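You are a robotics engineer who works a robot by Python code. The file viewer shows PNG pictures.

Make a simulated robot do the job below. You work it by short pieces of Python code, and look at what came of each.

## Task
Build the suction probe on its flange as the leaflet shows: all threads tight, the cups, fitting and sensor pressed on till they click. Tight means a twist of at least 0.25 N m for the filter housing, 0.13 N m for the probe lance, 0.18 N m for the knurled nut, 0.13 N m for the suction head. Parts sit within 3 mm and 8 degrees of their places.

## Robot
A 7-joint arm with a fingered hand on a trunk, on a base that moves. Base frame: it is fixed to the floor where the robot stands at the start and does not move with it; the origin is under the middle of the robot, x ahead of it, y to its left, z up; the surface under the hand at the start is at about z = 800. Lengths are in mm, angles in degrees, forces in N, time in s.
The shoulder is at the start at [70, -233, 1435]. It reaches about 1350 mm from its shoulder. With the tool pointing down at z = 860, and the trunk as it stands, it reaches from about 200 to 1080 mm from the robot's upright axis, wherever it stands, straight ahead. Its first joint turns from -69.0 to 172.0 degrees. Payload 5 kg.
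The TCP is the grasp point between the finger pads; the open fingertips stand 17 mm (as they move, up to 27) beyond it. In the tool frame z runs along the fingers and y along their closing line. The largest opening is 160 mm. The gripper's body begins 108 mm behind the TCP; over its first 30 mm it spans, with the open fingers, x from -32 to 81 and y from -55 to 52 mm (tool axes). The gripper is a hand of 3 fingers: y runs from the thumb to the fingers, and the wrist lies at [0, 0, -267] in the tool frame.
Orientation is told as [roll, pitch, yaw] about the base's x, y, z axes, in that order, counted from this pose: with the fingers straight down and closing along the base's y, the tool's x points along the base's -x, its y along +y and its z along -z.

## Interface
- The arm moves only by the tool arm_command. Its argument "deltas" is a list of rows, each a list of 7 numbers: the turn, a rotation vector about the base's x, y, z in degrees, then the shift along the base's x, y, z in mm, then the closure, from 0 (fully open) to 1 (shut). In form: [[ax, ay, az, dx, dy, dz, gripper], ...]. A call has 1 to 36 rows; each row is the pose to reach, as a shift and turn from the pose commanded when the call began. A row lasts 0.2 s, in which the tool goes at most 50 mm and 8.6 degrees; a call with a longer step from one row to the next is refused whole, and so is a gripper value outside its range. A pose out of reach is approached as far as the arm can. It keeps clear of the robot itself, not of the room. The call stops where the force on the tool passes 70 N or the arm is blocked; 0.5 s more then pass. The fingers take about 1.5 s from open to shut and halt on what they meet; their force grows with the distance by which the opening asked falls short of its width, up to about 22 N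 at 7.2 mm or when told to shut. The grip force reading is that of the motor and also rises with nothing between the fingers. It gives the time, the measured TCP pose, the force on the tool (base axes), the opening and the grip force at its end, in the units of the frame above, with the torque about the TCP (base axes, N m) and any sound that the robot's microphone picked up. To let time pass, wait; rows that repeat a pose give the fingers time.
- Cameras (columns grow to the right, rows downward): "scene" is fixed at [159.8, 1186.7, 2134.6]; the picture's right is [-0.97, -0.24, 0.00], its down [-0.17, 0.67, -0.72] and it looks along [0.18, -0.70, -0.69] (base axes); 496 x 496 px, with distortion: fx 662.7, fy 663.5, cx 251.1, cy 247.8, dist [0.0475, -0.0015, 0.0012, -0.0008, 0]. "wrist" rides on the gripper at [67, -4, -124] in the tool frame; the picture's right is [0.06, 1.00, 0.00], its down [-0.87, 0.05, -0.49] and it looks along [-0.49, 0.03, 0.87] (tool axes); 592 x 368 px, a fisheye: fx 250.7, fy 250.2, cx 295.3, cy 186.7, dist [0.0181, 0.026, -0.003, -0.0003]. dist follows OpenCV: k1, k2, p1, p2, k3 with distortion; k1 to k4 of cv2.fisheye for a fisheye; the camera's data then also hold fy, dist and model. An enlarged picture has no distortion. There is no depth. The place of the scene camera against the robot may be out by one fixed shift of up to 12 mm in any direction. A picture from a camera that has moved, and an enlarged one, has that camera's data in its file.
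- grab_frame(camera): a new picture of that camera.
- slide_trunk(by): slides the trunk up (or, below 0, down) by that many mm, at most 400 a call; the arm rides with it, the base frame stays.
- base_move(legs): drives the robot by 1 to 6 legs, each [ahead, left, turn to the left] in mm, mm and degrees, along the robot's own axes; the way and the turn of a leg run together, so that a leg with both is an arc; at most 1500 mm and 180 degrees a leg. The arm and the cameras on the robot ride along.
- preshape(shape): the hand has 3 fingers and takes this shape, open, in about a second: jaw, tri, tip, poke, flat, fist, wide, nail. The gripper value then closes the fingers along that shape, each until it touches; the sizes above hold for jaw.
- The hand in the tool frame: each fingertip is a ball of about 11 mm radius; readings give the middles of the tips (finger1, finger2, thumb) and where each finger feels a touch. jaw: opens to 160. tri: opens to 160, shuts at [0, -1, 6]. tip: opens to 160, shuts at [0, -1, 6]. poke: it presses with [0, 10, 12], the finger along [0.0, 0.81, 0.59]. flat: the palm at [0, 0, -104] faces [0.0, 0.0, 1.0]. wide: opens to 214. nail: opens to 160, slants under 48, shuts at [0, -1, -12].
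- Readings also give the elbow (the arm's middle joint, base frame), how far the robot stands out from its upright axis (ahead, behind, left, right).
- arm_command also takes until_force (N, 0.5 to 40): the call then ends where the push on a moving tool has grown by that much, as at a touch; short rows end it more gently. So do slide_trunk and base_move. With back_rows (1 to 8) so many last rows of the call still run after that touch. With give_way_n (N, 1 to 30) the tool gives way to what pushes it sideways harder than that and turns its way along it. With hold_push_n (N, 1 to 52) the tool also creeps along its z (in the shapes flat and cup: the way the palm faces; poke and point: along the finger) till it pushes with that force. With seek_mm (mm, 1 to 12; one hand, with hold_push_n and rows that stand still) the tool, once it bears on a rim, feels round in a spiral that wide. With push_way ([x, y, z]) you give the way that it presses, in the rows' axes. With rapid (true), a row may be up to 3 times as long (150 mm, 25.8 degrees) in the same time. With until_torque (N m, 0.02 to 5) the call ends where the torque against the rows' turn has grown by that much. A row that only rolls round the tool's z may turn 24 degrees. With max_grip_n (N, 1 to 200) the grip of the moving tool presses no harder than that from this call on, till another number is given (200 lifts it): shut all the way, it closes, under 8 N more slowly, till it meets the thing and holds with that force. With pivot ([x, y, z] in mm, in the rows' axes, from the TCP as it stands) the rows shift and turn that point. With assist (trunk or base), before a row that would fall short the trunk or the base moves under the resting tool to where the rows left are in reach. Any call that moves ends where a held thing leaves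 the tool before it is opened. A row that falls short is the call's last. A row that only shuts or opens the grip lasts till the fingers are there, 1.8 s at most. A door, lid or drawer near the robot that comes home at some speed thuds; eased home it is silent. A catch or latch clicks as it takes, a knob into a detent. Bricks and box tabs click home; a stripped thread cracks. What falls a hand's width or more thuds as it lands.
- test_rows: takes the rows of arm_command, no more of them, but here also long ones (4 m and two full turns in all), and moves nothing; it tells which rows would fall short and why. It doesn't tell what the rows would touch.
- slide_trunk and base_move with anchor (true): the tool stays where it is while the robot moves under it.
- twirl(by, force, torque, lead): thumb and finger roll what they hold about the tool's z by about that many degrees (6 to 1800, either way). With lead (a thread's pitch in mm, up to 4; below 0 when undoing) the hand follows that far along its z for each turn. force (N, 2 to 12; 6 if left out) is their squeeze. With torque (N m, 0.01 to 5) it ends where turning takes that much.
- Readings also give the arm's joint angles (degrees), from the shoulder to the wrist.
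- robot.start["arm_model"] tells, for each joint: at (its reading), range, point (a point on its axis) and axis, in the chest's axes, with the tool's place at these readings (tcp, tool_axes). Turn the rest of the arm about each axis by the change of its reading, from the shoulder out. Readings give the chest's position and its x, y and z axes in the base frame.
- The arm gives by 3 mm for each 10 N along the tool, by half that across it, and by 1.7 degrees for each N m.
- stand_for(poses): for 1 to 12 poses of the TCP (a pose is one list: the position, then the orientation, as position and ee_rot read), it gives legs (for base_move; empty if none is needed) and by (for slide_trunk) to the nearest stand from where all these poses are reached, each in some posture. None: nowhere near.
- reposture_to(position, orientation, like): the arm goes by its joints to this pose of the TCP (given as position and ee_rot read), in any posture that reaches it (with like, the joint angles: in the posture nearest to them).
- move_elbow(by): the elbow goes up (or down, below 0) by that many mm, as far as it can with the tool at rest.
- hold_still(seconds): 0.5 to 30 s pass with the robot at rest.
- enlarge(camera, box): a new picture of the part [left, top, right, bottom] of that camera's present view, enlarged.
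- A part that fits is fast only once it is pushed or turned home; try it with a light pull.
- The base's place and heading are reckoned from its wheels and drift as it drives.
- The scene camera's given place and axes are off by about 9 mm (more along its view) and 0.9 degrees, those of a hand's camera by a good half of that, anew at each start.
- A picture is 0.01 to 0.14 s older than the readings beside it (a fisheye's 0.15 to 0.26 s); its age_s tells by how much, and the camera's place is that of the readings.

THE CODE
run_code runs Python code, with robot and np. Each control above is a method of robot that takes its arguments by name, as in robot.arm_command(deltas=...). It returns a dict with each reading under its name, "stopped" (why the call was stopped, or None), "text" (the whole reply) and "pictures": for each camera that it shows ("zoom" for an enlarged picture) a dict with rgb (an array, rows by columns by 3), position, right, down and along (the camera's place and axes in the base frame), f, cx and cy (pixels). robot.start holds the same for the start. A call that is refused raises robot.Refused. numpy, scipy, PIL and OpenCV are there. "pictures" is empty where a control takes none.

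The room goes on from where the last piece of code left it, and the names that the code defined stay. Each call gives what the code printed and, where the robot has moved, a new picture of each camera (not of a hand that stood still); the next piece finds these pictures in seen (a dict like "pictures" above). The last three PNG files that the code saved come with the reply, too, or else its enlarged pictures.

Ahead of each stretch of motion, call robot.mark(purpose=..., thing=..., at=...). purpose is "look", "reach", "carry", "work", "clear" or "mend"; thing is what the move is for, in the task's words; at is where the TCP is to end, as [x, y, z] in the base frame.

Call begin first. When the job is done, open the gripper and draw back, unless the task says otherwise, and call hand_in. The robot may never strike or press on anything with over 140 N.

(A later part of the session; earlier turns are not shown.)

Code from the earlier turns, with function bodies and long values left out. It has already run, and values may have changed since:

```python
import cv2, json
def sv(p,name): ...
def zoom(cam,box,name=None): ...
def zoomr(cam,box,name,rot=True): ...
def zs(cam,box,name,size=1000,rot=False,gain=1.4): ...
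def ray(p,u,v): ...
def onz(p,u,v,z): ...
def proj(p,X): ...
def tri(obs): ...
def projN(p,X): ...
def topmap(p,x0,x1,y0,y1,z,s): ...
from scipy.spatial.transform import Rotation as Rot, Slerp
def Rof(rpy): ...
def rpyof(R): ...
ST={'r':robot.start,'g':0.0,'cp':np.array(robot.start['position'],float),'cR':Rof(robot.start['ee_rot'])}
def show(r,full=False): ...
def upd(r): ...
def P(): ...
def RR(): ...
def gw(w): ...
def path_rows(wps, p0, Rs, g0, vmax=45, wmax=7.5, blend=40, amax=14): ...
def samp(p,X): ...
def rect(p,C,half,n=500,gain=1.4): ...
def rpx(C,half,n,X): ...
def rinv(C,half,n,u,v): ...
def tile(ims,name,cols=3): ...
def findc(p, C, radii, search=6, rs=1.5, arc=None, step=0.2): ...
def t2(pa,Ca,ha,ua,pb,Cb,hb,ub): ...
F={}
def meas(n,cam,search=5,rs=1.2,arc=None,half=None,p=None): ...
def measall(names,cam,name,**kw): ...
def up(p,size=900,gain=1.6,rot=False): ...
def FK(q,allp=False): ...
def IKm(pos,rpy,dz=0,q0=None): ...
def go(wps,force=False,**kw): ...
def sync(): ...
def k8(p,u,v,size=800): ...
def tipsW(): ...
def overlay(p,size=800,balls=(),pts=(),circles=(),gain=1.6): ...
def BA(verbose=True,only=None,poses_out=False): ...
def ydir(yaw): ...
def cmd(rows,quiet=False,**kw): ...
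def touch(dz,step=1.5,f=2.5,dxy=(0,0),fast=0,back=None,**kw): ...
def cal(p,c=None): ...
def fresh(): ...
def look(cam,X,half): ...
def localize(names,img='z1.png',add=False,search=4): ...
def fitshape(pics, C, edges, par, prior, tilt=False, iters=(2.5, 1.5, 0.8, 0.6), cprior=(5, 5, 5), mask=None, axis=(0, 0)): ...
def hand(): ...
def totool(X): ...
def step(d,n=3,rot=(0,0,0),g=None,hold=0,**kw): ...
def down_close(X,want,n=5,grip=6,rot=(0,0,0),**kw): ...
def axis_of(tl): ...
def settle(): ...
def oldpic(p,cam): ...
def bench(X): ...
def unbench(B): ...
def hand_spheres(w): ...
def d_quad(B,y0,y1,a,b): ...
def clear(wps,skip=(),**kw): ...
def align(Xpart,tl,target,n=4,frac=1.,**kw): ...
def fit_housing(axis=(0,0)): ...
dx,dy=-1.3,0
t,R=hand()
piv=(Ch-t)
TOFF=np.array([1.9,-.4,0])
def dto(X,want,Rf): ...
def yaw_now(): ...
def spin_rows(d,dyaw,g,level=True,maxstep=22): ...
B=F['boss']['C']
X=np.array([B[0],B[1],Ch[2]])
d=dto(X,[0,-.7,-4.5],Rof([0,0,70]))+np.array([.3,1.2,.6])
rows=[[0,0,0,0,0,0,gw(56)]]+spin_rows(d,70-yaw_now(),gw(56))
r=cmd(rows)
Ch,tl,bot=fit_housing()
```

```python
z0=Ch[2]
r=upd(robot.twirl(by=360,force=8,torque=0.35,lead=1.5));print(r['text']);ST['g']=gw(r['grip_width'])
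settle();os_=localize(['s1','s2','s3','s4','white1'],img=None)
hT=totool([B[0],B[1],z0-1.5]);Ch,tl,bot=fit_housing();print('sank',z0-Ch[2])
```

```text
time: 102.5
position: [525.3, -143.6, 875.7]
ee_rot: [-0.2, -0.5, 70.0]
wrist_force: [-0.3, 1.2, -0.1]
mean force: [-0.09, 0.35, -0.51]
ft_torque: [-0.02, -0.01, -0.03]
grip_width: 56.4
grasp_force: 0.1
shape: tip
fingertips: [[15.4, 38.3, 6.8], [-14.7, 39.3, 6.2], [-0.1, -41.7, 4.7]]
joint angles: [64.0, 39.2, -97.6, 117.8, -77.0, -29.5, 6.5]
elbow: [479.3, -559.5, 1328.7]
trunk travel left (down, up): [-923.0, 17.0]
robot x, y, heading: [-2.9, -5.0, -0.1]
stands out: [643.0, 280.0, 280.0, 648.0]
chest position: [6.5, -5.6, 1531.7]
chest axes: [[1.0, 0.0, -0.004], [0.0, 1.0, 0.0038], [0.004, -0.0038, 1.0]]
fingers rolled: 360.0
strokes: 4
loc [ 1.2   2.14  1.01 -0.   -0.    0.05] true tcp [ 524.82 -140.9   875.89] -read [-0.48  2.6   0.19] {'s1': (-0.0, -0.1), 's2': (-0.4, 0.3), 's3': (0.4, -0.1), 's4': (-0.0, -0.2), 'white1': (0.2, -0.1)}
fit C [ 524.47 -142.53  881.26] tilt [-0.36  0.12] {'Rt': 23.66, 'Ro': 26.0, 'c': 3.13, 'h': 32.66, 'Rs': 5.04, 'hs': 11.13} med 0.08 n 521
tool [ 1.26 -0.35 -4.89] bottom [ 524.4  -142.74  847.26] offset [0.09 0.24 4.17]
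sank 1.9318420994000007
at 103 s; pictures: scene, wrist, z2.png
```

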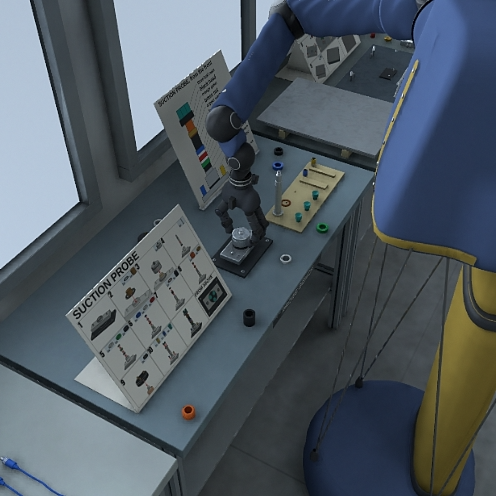

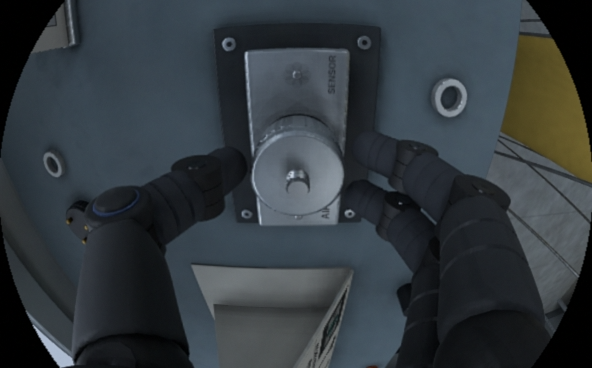

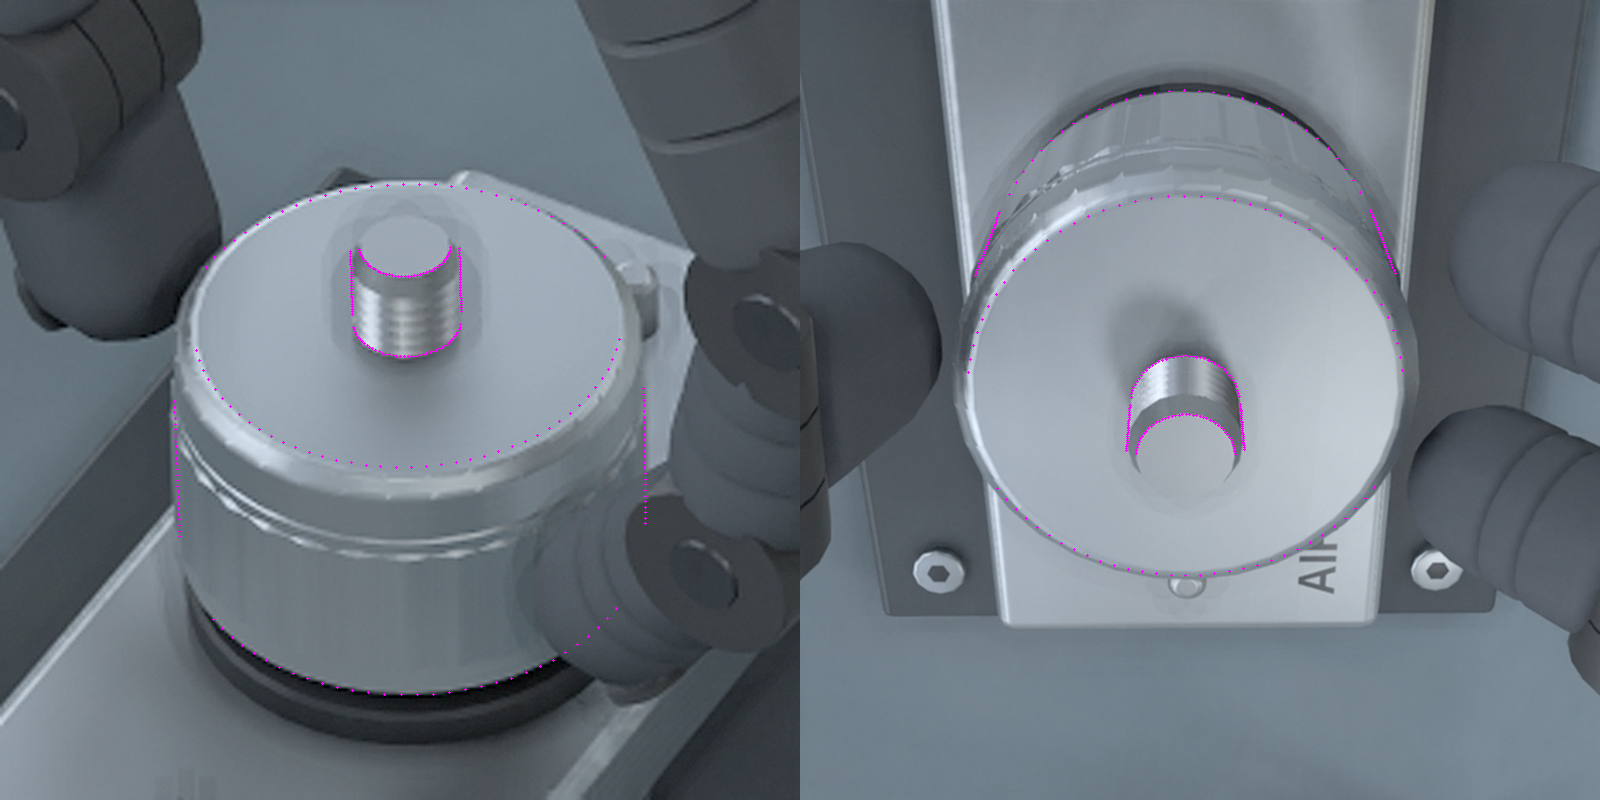

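```python
import datetime;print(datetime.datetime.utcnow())
z0=Ch[2]
r=upd(robot.twirl(by=900,force=10,torque=0.38,lead=2));print(r['text']);ST['g']=gw(r['grip_width'])
fresh();sync();os_=localize(['s1','s2','s3','s4','white1'],img=None)
hT=totool([B[0],B[1],z0-3]);Ch,tl,bot=fit_housing();print('sank',z0-Ch[2]);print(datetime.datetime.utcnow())
```

```text
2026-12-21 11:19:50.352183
time: 158.6
position: [526.1, -144.7, 867.8]
ee_rot: [0.5, 0.2, -36.8]
wrist_force: [1.2, 0.3, 0.7]
mean force: [0.4, -0.15, 0.11]
ft_torque: [-0.01, 0.02, -0.01]
grip_width: 57.8
grasp_force: 0.1
shape: tip
fingertips: [[15.5, 38.5, 6.0], [-14.7, 39.3, 6.2], [-0.2, -41.1, 3.8]]
joint angles: [54.3, 39.2, -85.3, 116.3, -84.9, -32.7, 111.1]
elbow: [445.8, -558.4, 1265.2]
trunk travel left (down, up): [-922.0, 18.0]
robot x, y, heading: [-2.9, -5.0, -0.1]
stands out: [651.0, 280.0, 280.0, 646.0]
chest position: [6.2, -5.6, 1531.7]
chest axes: [[1.0, 0.0, -0.0038], [0.0, 1.0, 0.0038], [0.0038, -0.0038, 1.0]]
fingers rolled: 646.0
strokes: 7
stopped: the twist at the wrist rose to the torque asked for
loc [-1.22 -0.22 -0.15  0.04  0.01 -0.05] true tcp [ 525.16 -145.51  867.78] -read [-0.94 -0.81 -0.02] {'s1': (-10.7, 12.2), 's2': (0.3, -0.0), 's3': (0.1, 0.4), 's4': (-0.1, -0.6), 'white1': (0.1, 0.1)}
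fit C [ 524.45 -142.75  877.92] tilt [-1.2   0.33] {'Rt': 23.65, 'Ro': 25.95, 'c': 3.19, 'h': 32.7, 'Rs': 4.96, 'hs': 11.18} med 0.08 n 525
tool [ 0.82  0.05 -8.74] bottom [ 524.25 -143.46  843.92] offset [0.24 0.96 7.5 ]
sank 3.3417125562040155
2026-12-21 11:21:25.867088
at 159 s; pictures: scene, wrist, z2.png
```

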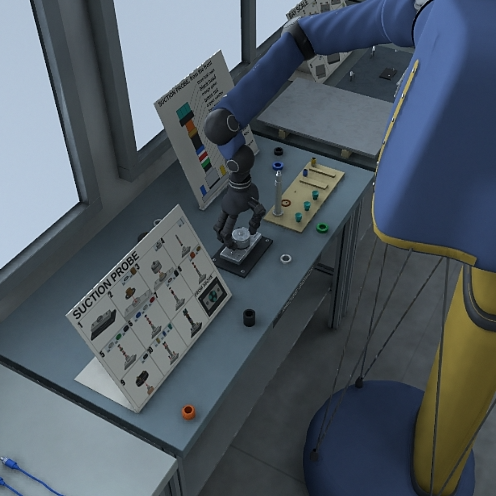

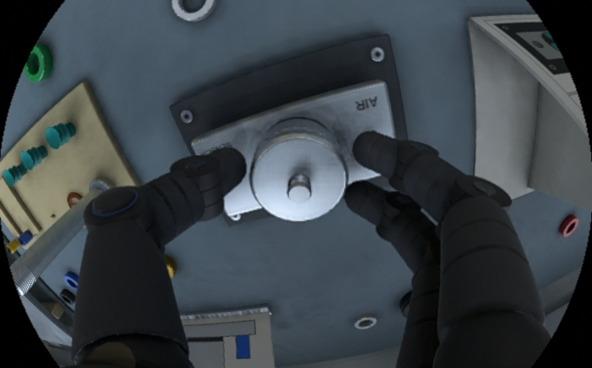

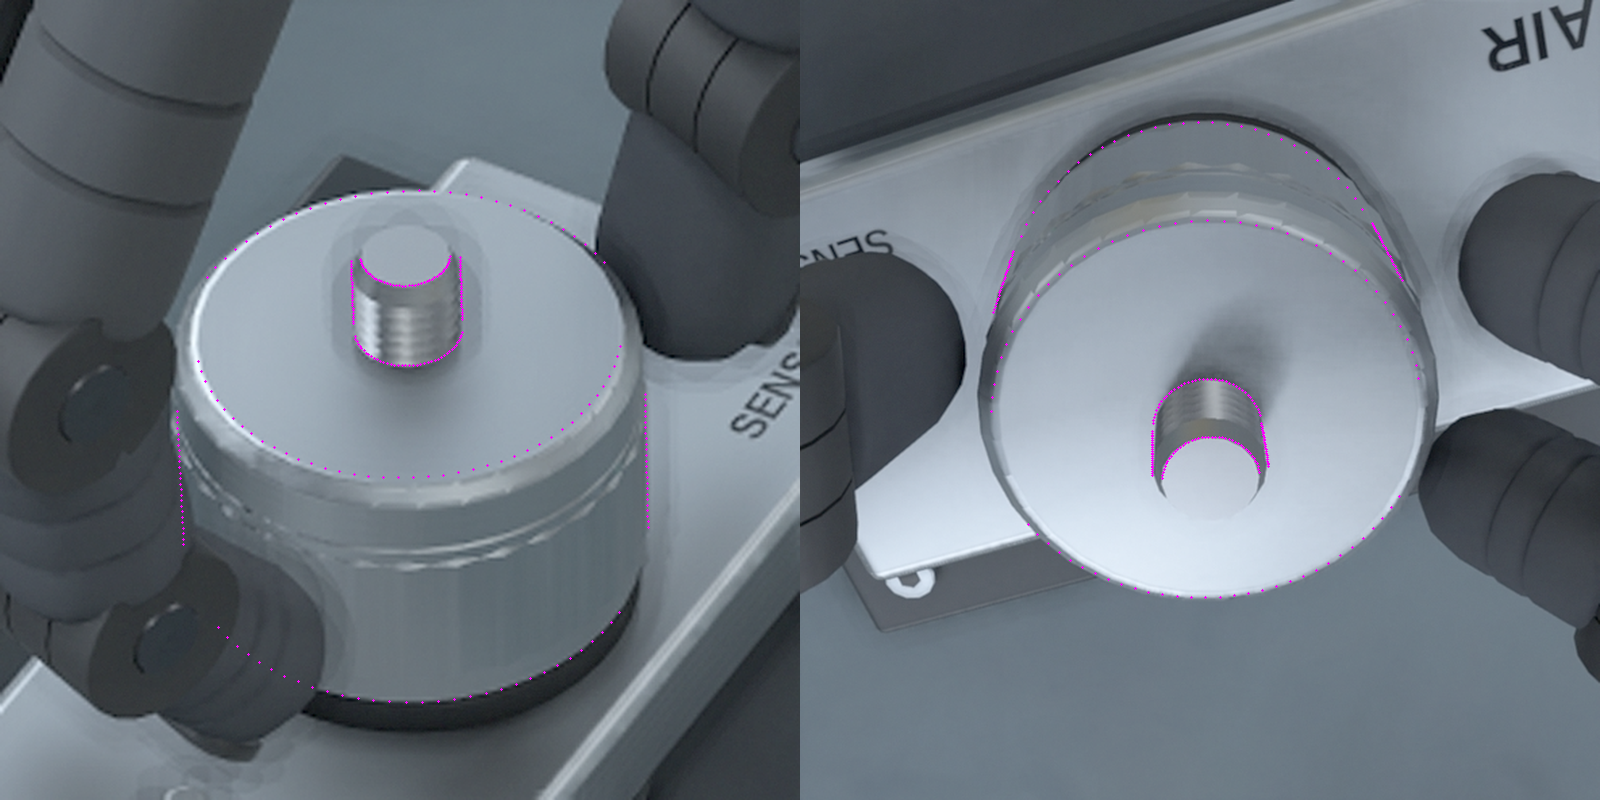

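```python
def side(p,C,z0,z1,half=25,s=5,gain=1.5):
    # view laid on the upright plane through C that faces the camera, with a z scale
    v=p['position']-C;u=np.array([-v[1],v[0],0.]);u/=np.linalg.norm(u)
    zz=np.arange(z1,z0,-1/s);xx=np.arange(-half,half,1/s)
    G=np.array([C[0],C[1],0.])+xx[None,:,None]*u+zz[:,None,None]*np.array([0,0,1.])
    uv=projN(p,G).astype(np.float32);im=cv2.remap(np.asarray(p['rgb']).astype(np.uint8),uv[...,0],uv[...,1],cv2.INTER_CUBIC)
    im=np.ascontiguousarray((255*(im/255.)**(1/gain)).astype(np.uint8))
    for z in range(int(np.ceil(z0/5)*5),int(z1),5):
        y=int(round((z1-z)*s));cv2.line(im,(0,y),(14 if z%10==0 else 7,y),(255,255,0),1)
        if z%10==0: cv2.putText(im,str(z),(16,y+4),0,.4,(255,255,0),1)
    for x in range(-int(half//5*5),int(half)+1,5): cv2.line(im,(int((x+half)*s),0),(int((x+half)*s),12 if x==0 else 6),(255,0,255),1)
    return im
L=F['lancetop']['C']
a=look('scene',L-[0,0,85],80)
a1=look('scene',L-[0,0,25],40);a2=look('scene',L-[0,0,155],40)
tile([side(a,L,790,985,s=5),side(a1,L,905,985,half=20,s=12),side(a2,L,790,850,half=25,s=12)],'z1.png')
LANCE_F=[(lambda d:d['Rf'],lambda d:-d['z1'],'far',70),(lambda d:d['Rf'],lambda d:-d['z2'],'near',70),(lambda d:d['Rf'],lambda d:(-d['z2']+1,-d['z1']-1),'line'),(lambda d:d['R'],lambda d:(-145,-55),'line'),(lambda d:4.95,lambda d:0,'all')]
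c,tl,dL,vs=fitshape([a],L,LANCE_F,dict(Rf=16.5,z1=153,z2=163.5,R=10),dict(Rf=1,z1=3,z2=3,R=1),cprior=(.2,.2,.2))
tile(vs,'z2.png')
```

```text
fit C [ 456.35 -325.73  974.14] tilt [-0.  0.] {'Rf': 15.12, 'z1': 153.01, 'z2': 165.24, 'R': 9.95} med 0.05 n 237
at 159 s; pictures: z1.png, z2.png
```

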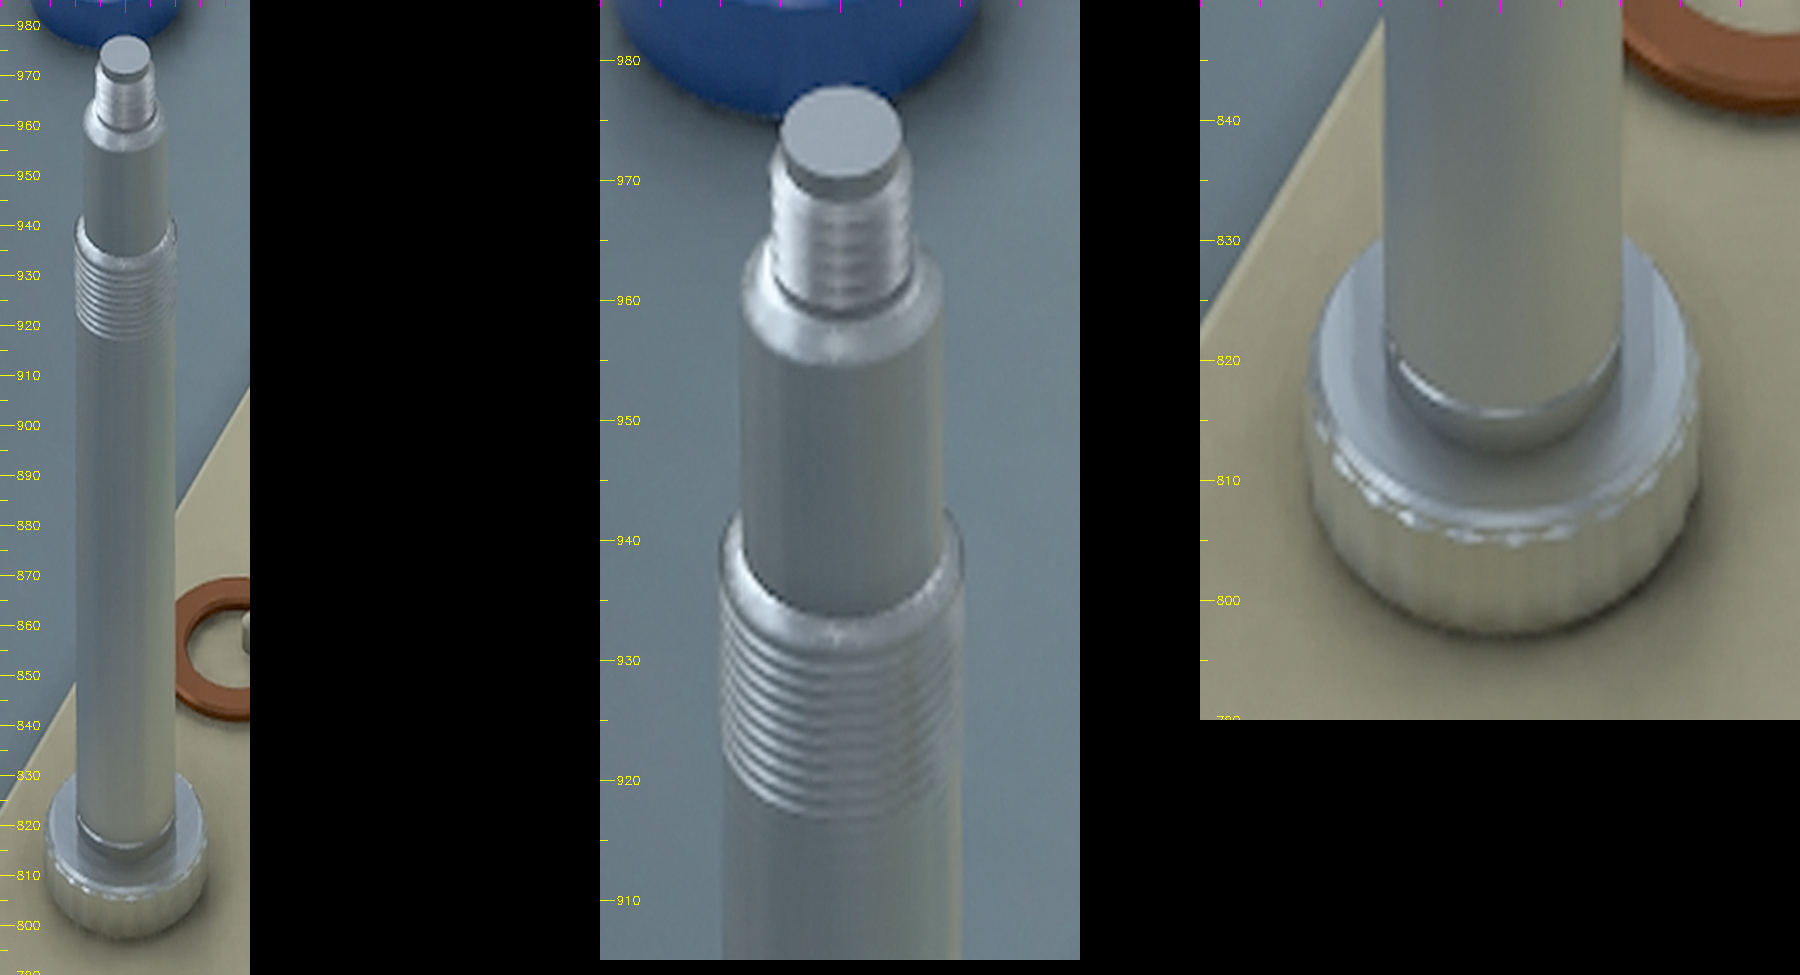

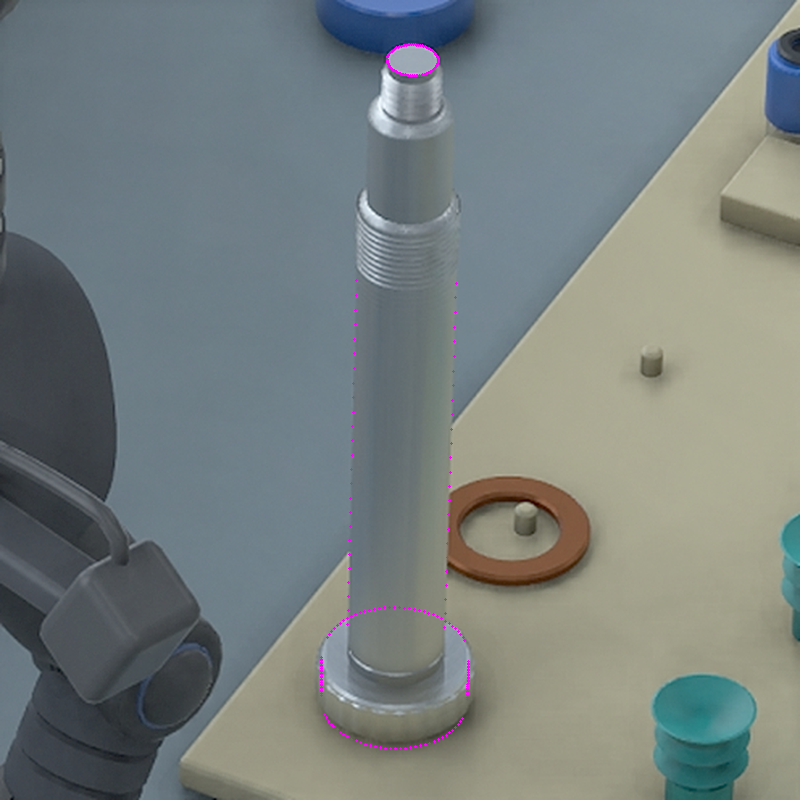

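```python
sync();p=P();yaw=70;ux=Rof([0,0,yaw])[:,0]
T=np.array([L[0],L[1],905.])+np.array([1.3,-2.7,0])-Rof([0,0,yaw])@[0,2.,0]
robot.mark(purpose='reach',thing='probe lance',at=list(T))
wp=[(p+[0,0,40],[0,0,-33],None),(T-ux*150+[0,0,22],[0,0,25],None),(T-ux*85+[0,0,10],[0,0,yaw],gw(54)),(T,[0,0,yaw],gw(44))]
clear(wp,blend=30)
r=go(wp,blend=30,hold=1);print(r['joint angles'],r['elbow'])
settle();os_=localize(['washer','cup1','cup2','cup3','s3','s4','nut','green','white1'],img='z1.png')
print(totool([L[0],L[1],899]))
a2=look('scene',L-[0,0,70],75);b2=look('wrist',L-[0,0,80],60)
tile([up(a2,800),up(b2,800)],'z2.png')
```

```text
clearance {'L1': 74, 'L1s': 176, 'L2': 166, 'wall': 297, 'lance': 6}
{'time': 162.9, 'position': [458.1, -327.7, 905.8], 'ee_rot': [0.0, -0.2, 70.1], 'wrist_force': [0.0, -0.3, 0.2], 'ft_torque': [-0.02, 0.01, -0.01], 'grip_width': 44.2, 'grasp_force': 0.1, 'fingertips': [[14.2, 31.9, 6.4], [-14.9, 33.1, 6.0], [0.2, -33.7, 5.1]], 'stopped': None}
  extra {"joints allow a turn about the tool's z of": [180.0, -160.0]}
  err [-1.43  1.38  0.8 ]
[77.0, 60.2, -115.5, 128.0, -63.3, -27.3, -7.4] [367.3, -701.1, 1445.7]
loc [ 1.63  3.52  0.44  0.02  0.04 -0.08] true tcp [ 456.97 -324.21  906.84] -read [-0.73  3.59  1.34] {'washer': (0.5, -0.8), 'cup1': (-1.5, -0.1), 'cup2': (0.7, -0.1), 'cup3': (0.2, 1.1), 's4': (0.3, -0.1), 'nut': (-0.1, -0.9), 'green': (-2.7, 0.3), 'white1': (-0.2, -0.0)}
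[1.4  1.09 6.48]
at 163 s; pictures: scene, wrist, z1.png, z2.png
```

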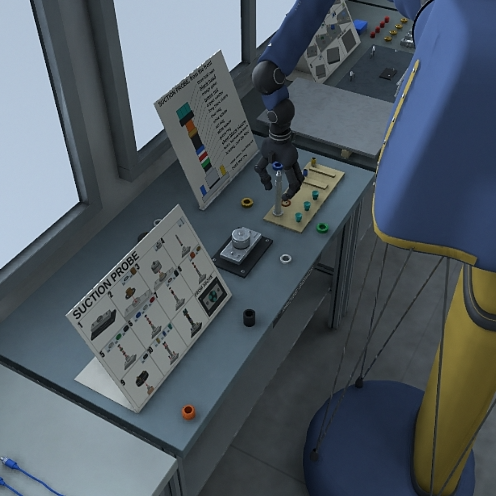

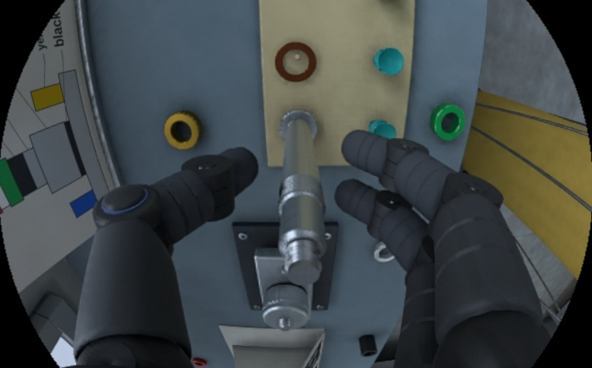

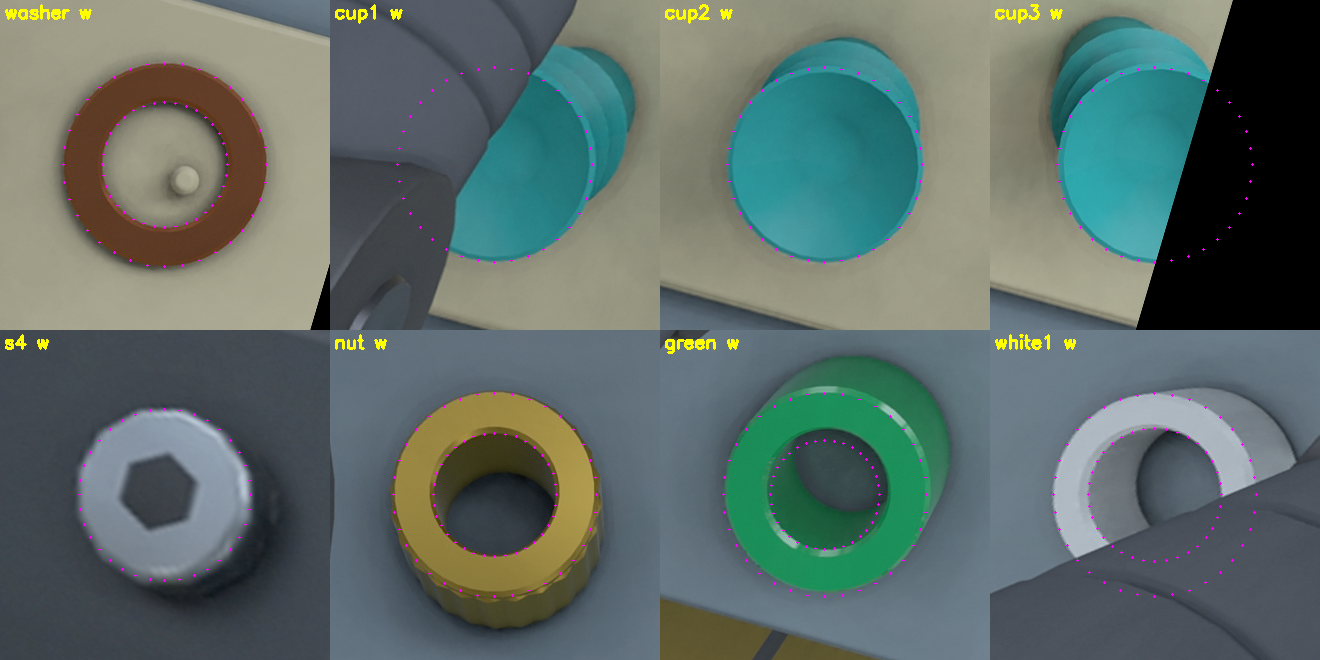

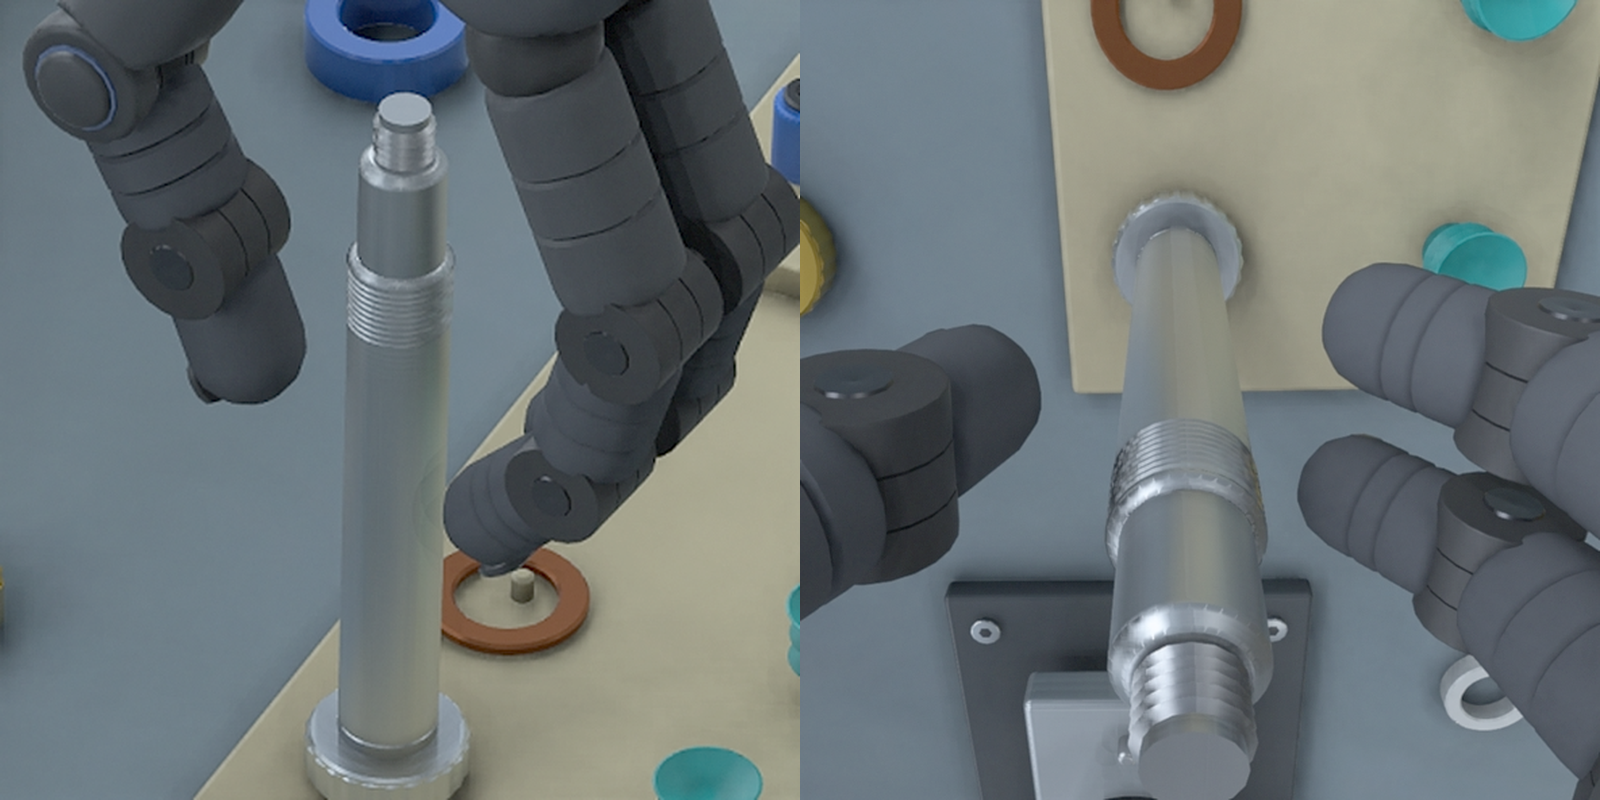

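```python
t,R=hand();d=R@np.array([1.0,-.6,0])
r=cmd([[0,0,0,d[0],d[1],0,ST['g']],[0,0,0,d[0],d[1],0,1],[0,0,0,d[0],d[1],0,1]],max_grip_n=12)
robot.mark(purpose='carry',thing='probe lance',at=[524,-144,985])
r=cmd([[0,0,0,0,0,2,1],[0,0,0,0,0,7,1],[0,0,0,0,0,15,1],[0,0,0,0,0,25,1]])
```

```text
{'time': 165.7, 'position': [458.5, -327.8, 905.7], 'ee_rot': [0.1, -0.2, 70.1], 'wrist_force': [0.3, -0.1, -0.9], 'ft_torque': [-0.02, 0.06, 0.02], 'grip_width': 8.8, 'grasp_force': 12.0, 'fingertips': [[15.0, 12.4, 6.1], [-14.0, 13.9, 5.8], [0.3, -15.3, 3.5]], 'stopped': None}
  extra {'mean force': [0.06, -0.28, 0.33], 'touch': [[8.3, 7.7, 6.4], [-9.9, 9.9, 5.5], [-1.6, -6.6, 4.8]], "joints allow a turn about the tool's z of": [180.0, -160.0]}
{'time': 167.1, 'position': [460.0, -327.7, 931.2], 'ee_rot': [0.1, -0.2, 70.1], 'wrist_force': [0.3, -0.9, -0.4], 'ft_torque': [0.0, 0.01, 0.0], 'grip_width': 8.8, 'grasp_force': 12.3, 'fingertips': [[14.7, 12.0, 6.0], [-14.0, 13.9, 5.8], [0.3, -15.3, 3.5]], 'stopped': None}
  extra {'touch': [[8.2, 8.4, 5.9], [-8.8, 9.0, 6.2], [-1.0, -7.1, 5.1]], "joints allow a turn about the tool's z of": [180.0, -160.0]}
at 167 s; pictures: scene, wrist
```

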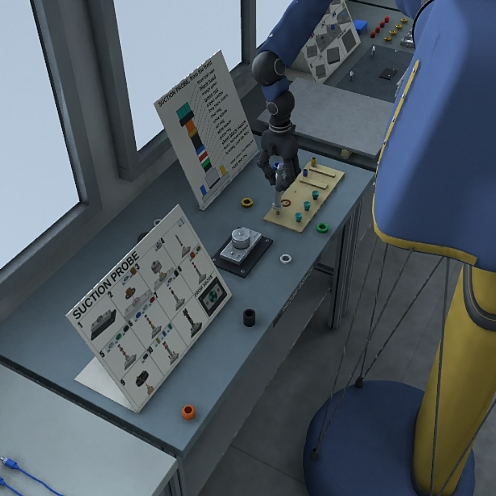

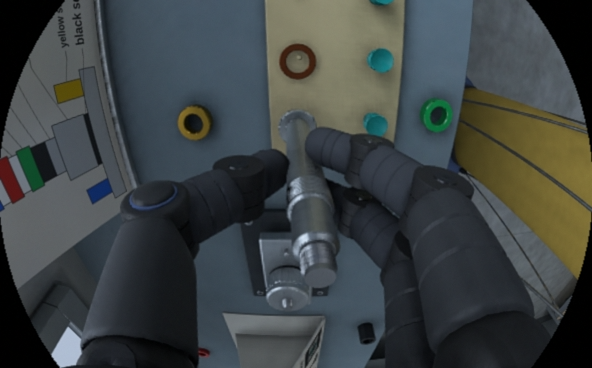

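```python
sync();p=P();T=np.array([B[0],B[1],996.])+np.array([1.3,-2.9,0])-Rof([0,0,70])@[0,0.5,0]
r=go([([p[0]+8,p[1]+25,1005],None,None),([T[0],T[1]-5,1012],None,None),(T,None,None)],blend=45,hold=1,vmax=35,amax=11)
settle();os_=localize(['s3','s4','nut','white1','cup1','white2'],img='z1.png')
LANCE=[(lambda d:4.95,lambda d:0,'all'),(lambda d:10.0,lambda d:(-148,-88),'line'),(lambda d:10.0,lambda d:(-64,-52),'line'),(lambda d:8.3,lambda d:(-32,-14),'line'),(lambda d:d['Rf'],lambda d:-d['z2'],'near',70),(lambda d:d['Rf'],lambda d:(-162,-156),'line')]
dL=dict(Rf=16.2,z2=163.5)
def fit_lance(C,axis,prior=dict(Rf=.3,z2=.5),iters=(3,2,1,.6,.5)):
    ax=axis_of(axis);a2=look('scene',C-ax*82,72);b2=look('wrist',C-ax*50,75)
    c,tl,d,vs=fitshape([a2,b2],C,LANCE,dL,prior,tilt=True,iters=iters,axis=axis)
    tile(vs,'z2.png');bot=c-164*axis_of(tl);print('top in tool',totool(c),'bottom',bot,'in tool',totool(bot),'offset',np.array([B[0],B[1],889.1])-bot)
    return c,tl,bot,d
t,R=hand()
a2=look('scene',t,90);b2=look('wrist',t+[0,0,20],80)
tile([up(a2,800),up(b2,800)],'z2.png')
```

```text
{'time': 169.6, 'position': [524.5, -146.5, 994.7], 'ee_rot': [0.1, -0.1, 70.1], 'wrist_force': [0.0, 0.3, -0.7], 'ft_torque': [-0.05, 0.05, 0.01], 'grip_width': 8.8, 'grasp_force': 12.3, 'fingertips': [[14.7, 12.0, 6.0], [-14.0, 13.9, 5.8], [0.3, -15.3, 3.5]], 'stopped': None}
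  extra {'touch': [[8.4, 7.6, 6.3], [-9.1, 9.5, 6.0], [-1.1, -7.3, 4.9]], "joints allow a turn about the tool's z of": [150.0, -190.0]}
  err [-1.76 -0.93 -1.3 ]
loc [ 1.93  1.65  0.42 -0.05  0.03 -0.03] true tcp [ 523.17 -144.06  995.21] -read [-1.43  2.24  0.51] {'s3': (-0.0, 0.3), 's4': (0.1, -0.5), 'white1': (0.0, 0.1), 'white2': (-0.2, 0.0)}
at 170 s; pictures: scene, wrist, z1.png, z2.png
```

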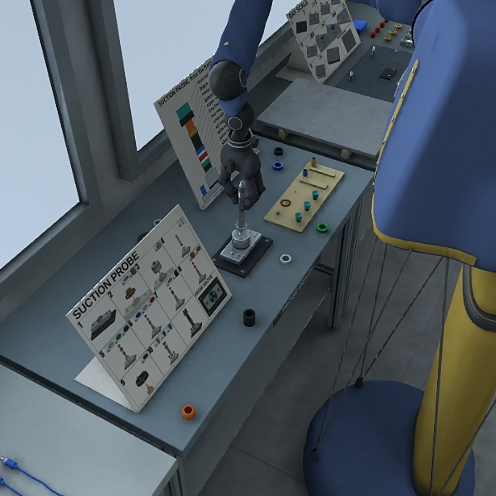

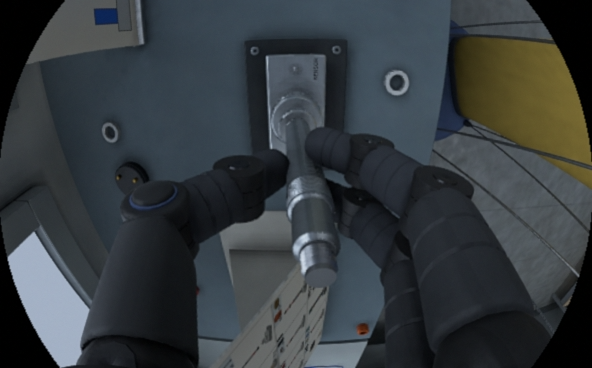

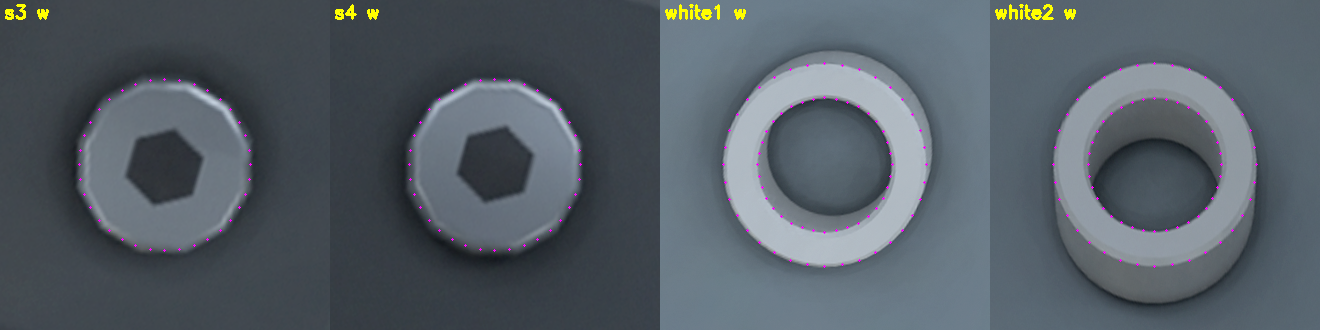

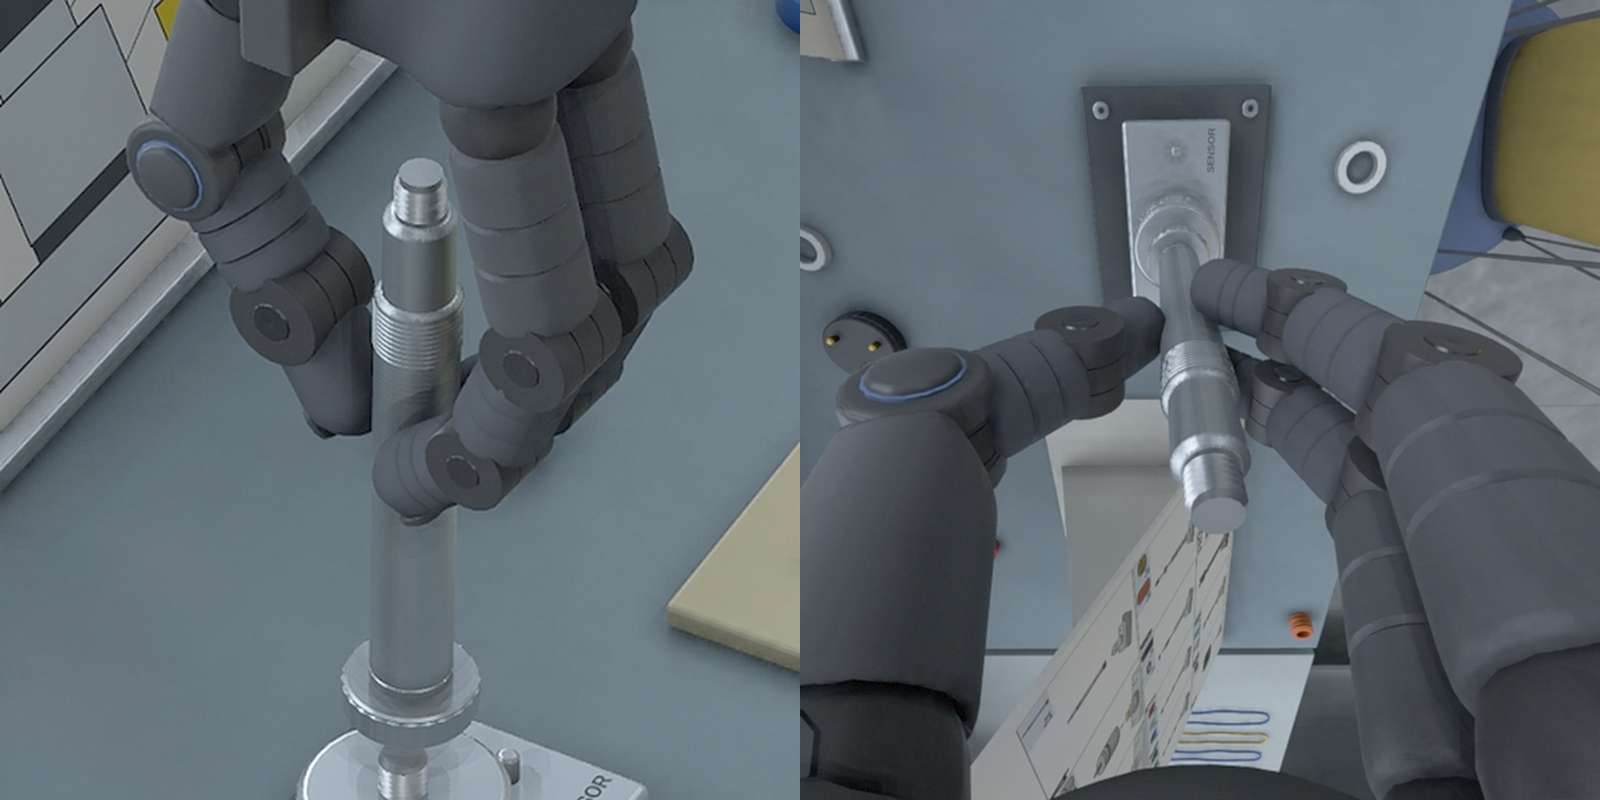

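```python
top0=tri([k8(a2,420,174),k8(b2,420,516)])[0];fl0=tri([k8(a2,411,683),k8(b2,374,242)])[0]
ax=(top0-fl0);print(top0,fl0,np.linalg.norm(ax));ax/=np.linalg.norm(ax)
def tl_of(ax): return np.degrees([-ax[1],ax[0]])
LANCE=[(lambda d:4.95,lambda d:0,'all'),(lambda d:10.0,lambda d:(-148,-108),'line',0,'scene'),(lambda d:8.3,lambda d:(-32,-14),'line'),(lambda d:d['Rf'],lambda d:-d['z2'],'near',70),(lambda d:d['Rf'],lambda d:(-162,-156),'line'),(lambda d:10.0,lambda d:(-148,-115),'line',0,'wrist'),(lambda d:d['Rf']-.2,lambda d:-155.2,'far',75,'scene')]
def fit_lance(C,axis,prior=dict(Rf=.3,z2=.5),iters=(2,1.2,.7,.5)):
    ax=axis_of(axis);pics=[look('scene',C-ax*20,35),look('scene',C-ax*145,35),look('wrist',C-ax*12,25),look('wrist',C-ax*150,35)]
    c,tl,d,vs=fitshape(pics,C,LANCE,dL,prior,tilt=True,iters=iters,axis=axis)
    tile([cv2.resize(v,(600,600),interpolation=cv2.INTER_AREA) for v in vs],'z2.png',2);bot=c-164*axis_of(tl);print('top in tool',totool(c),'bottom',bot,'in tool',totool(bot),'offset',np.array([B[0],B[1],889.1])-bot)
    return c,tl,bot,d
Lt,tl,bot,d_=fit_lance(top0,tl_of(ax))
```

```text
[ 517.15 -141.6  1064.91] [ 523.96 -153.11  901.33] 164.12429053035413
fit C [ 517.21 -141.93 1065.12] tilt [-4.36 -2.89] {'Rf': 16.03, 'z2': 163.9} med 0.13 n 485
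top in tool [  0.61   6.59 -68.91] bottom [ 525.47 -154.4   901.8 ] in tool [10.09 -5.84 94.34] offset [ -0.98  11.9  -12.7 ]
at 170 s; pictures: z2.png
```

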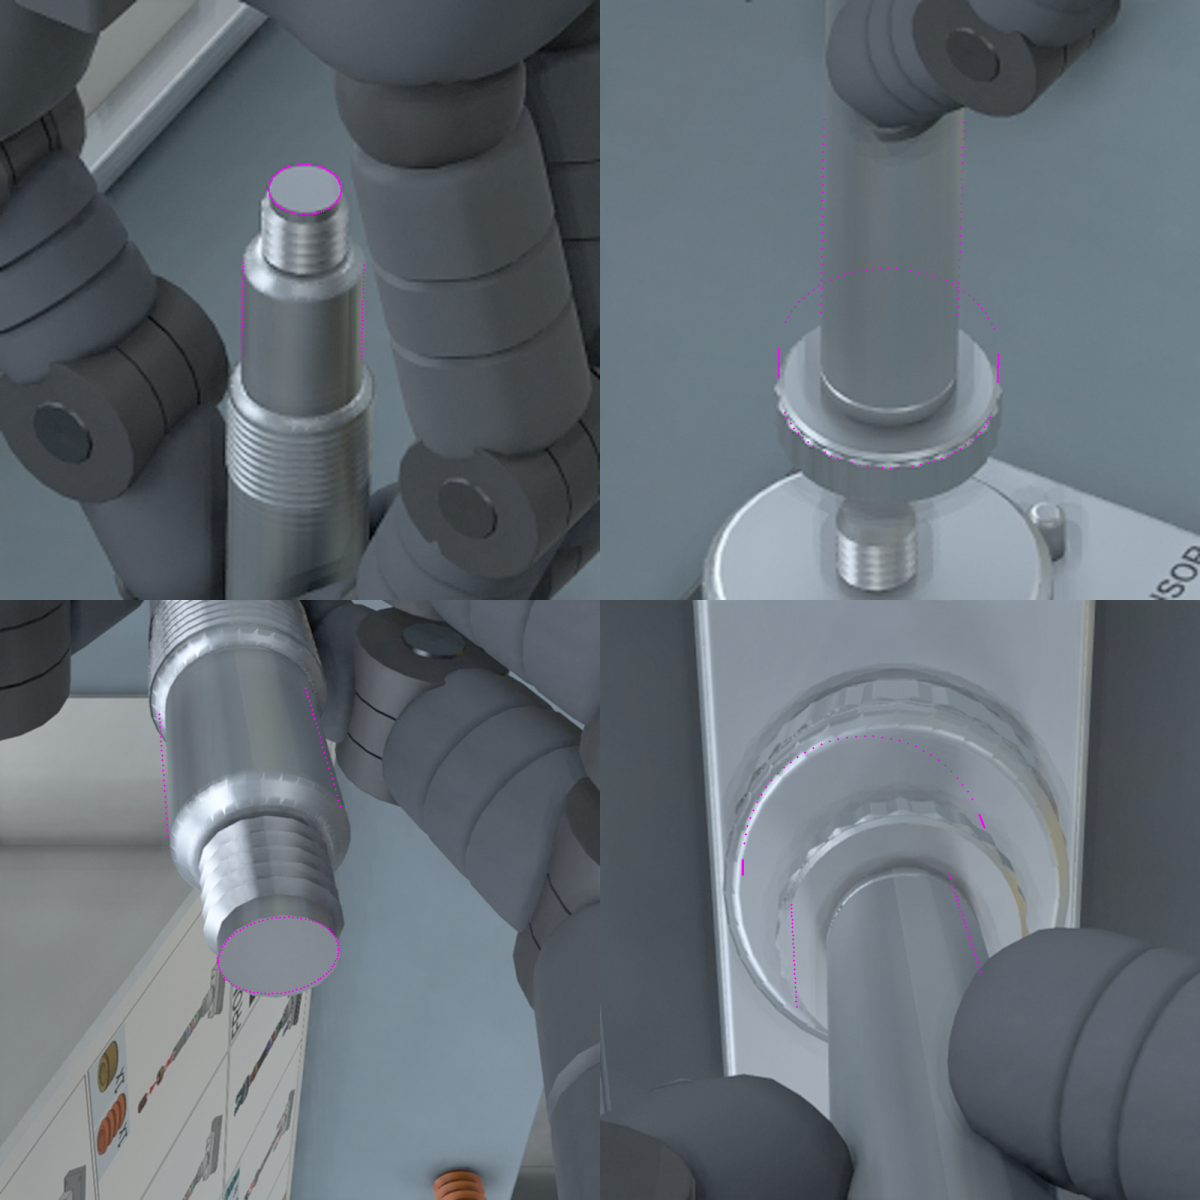

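```python
ax=Lt-np.array([523.3,-145.3,901.2]);ax/=np.linalg.norm(ax)
Lt,tl,bot,d_=fit_lance(Lt,tl_of(ax),iters=(1.5,1,.7,.5))
```

```text
fit C [ 517.2  -141.89 1065.19] tilt [-1.34 -2.14] {'Rf': 15.98, 'z2': 163.11} med 0.05 n 538
top in tool [  0.57   6.62 -68.98] bottom [ 523.32 -145.74  901.35] in tool [ 2.67 -0.88 94.83] offset [  1.17   3.24 -12.25]
at 170 s; pictures: z2.png
```

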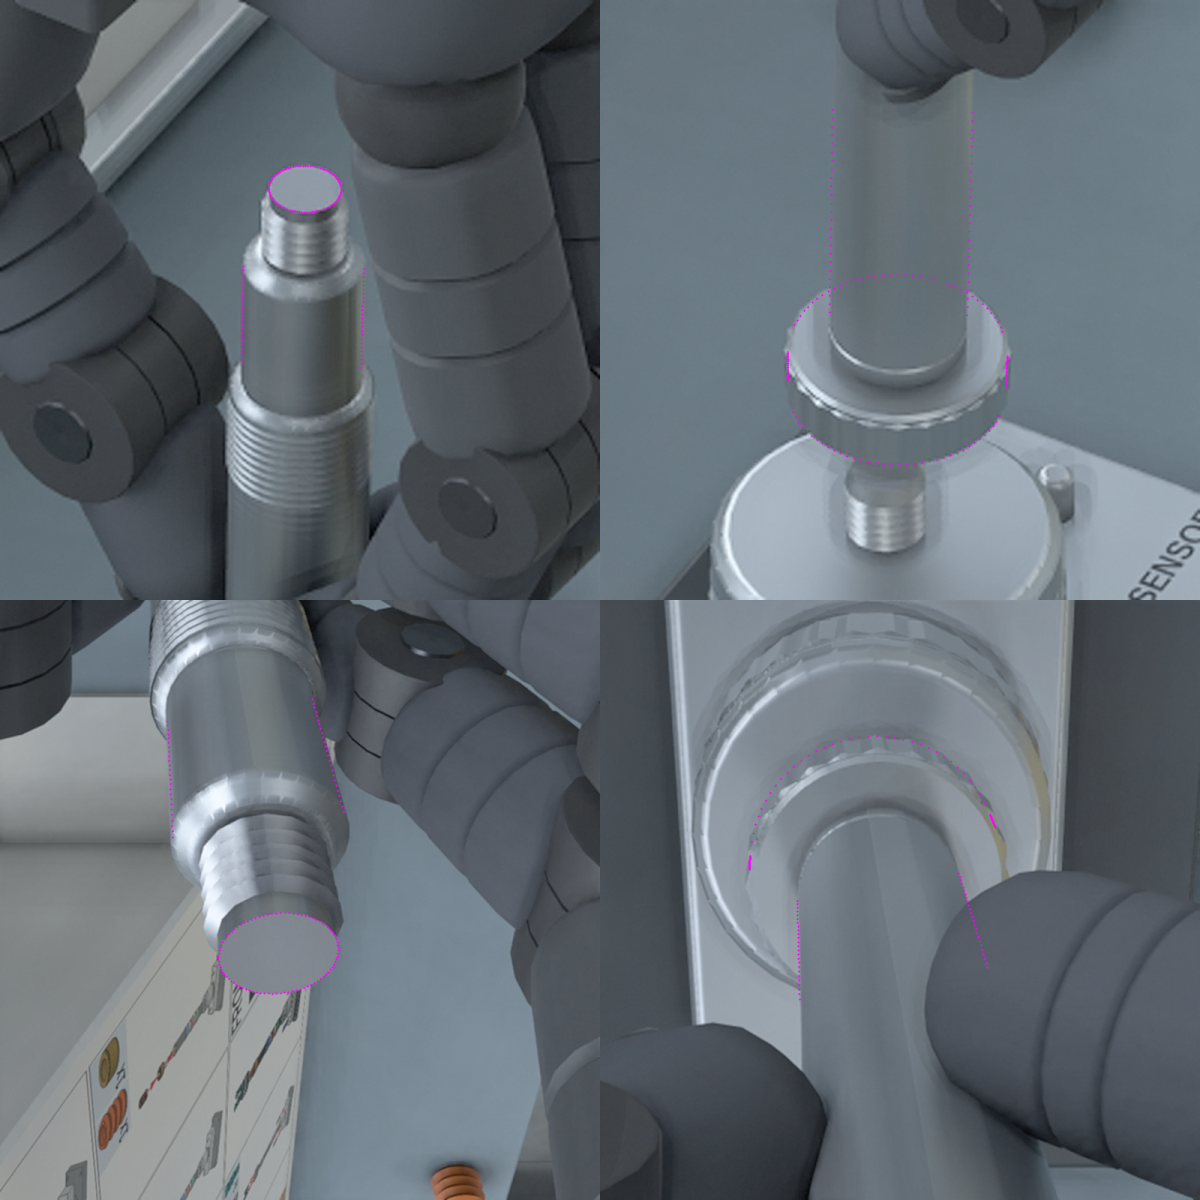

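```python
dL=dict(Rf=15.98,z2=163.11);ltT=totool(Lt);lbT=totool(bot)
def relance(names=('s3','s4','white1','white2','s1','s2')):
    localize(list(names),img=None);t,R=hand();top=t+R@ltT;ax=R@(ltT-lbT);ax/=np.linalg.norm(ax)
    return fit_lance(top,tl_of(ax),prior=dict(Rf=.05,z2=.05),iters=(1.5,1,.7,.5))
r=align(bot,tl,[B[0],B[1],891.6],n=4)
settle();Lt,tl,bot,d_=relance(('s3','s4','white1','white2'))
```

```text
align d [ 4.71  1.01 -9.79] rot [ 1.34  2.14 -0.  ]
{'time': 171.1, 'position': [530.0, -145.1, 986.5], 'ee_rot': [2.2, -0.8, 70.0], 'wrist_force': [0.2, -0.6, -0.2], 'ft_torque': [0.0, 0.0, -0.01], 'grip_width': 8.8, 'grasp_force': 12.1, 'fingertips': [[14.7, 12.0, 6.0], [-14.0, 13.9, 5.8], [0.3, -15.3, 3.5]], 'stopped': None}
  extra {'touch': [[7.4, 7.3, 6.1], [-9.7, 8.1, 6.4], [-1.2, -6.9, 5.5]], "joints allow a turn about the tool's z of": [160.0, -190.0]}
loc [ 1.06  2.4   0.62 -0.04  0.04  0.04] true tcp [ 529.71 -142.62  987.37] -read [-0.39  2.68  0.77] {'s3': (0.0, -0.0), 's4': (-0.1, -0.1), 'white1': (0.1, -0.1), 'white2': (0.1, 0.1)}
fit C [ 524.93 -141.83 1055.78] tilt [-0.1  -0.38] {'Rf': 15.99, 'z2': 163.1} med 0.06 n 548
top in tool [  0.68   6.61 -69.1 ] bottom [ 526.03 -142.11  891.78] in tool [ 2.82 -0.92 94.72] offset [-1.54 -0.39 -2.68]
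at 172 s; pictures: scene, wrist, z2.png
```

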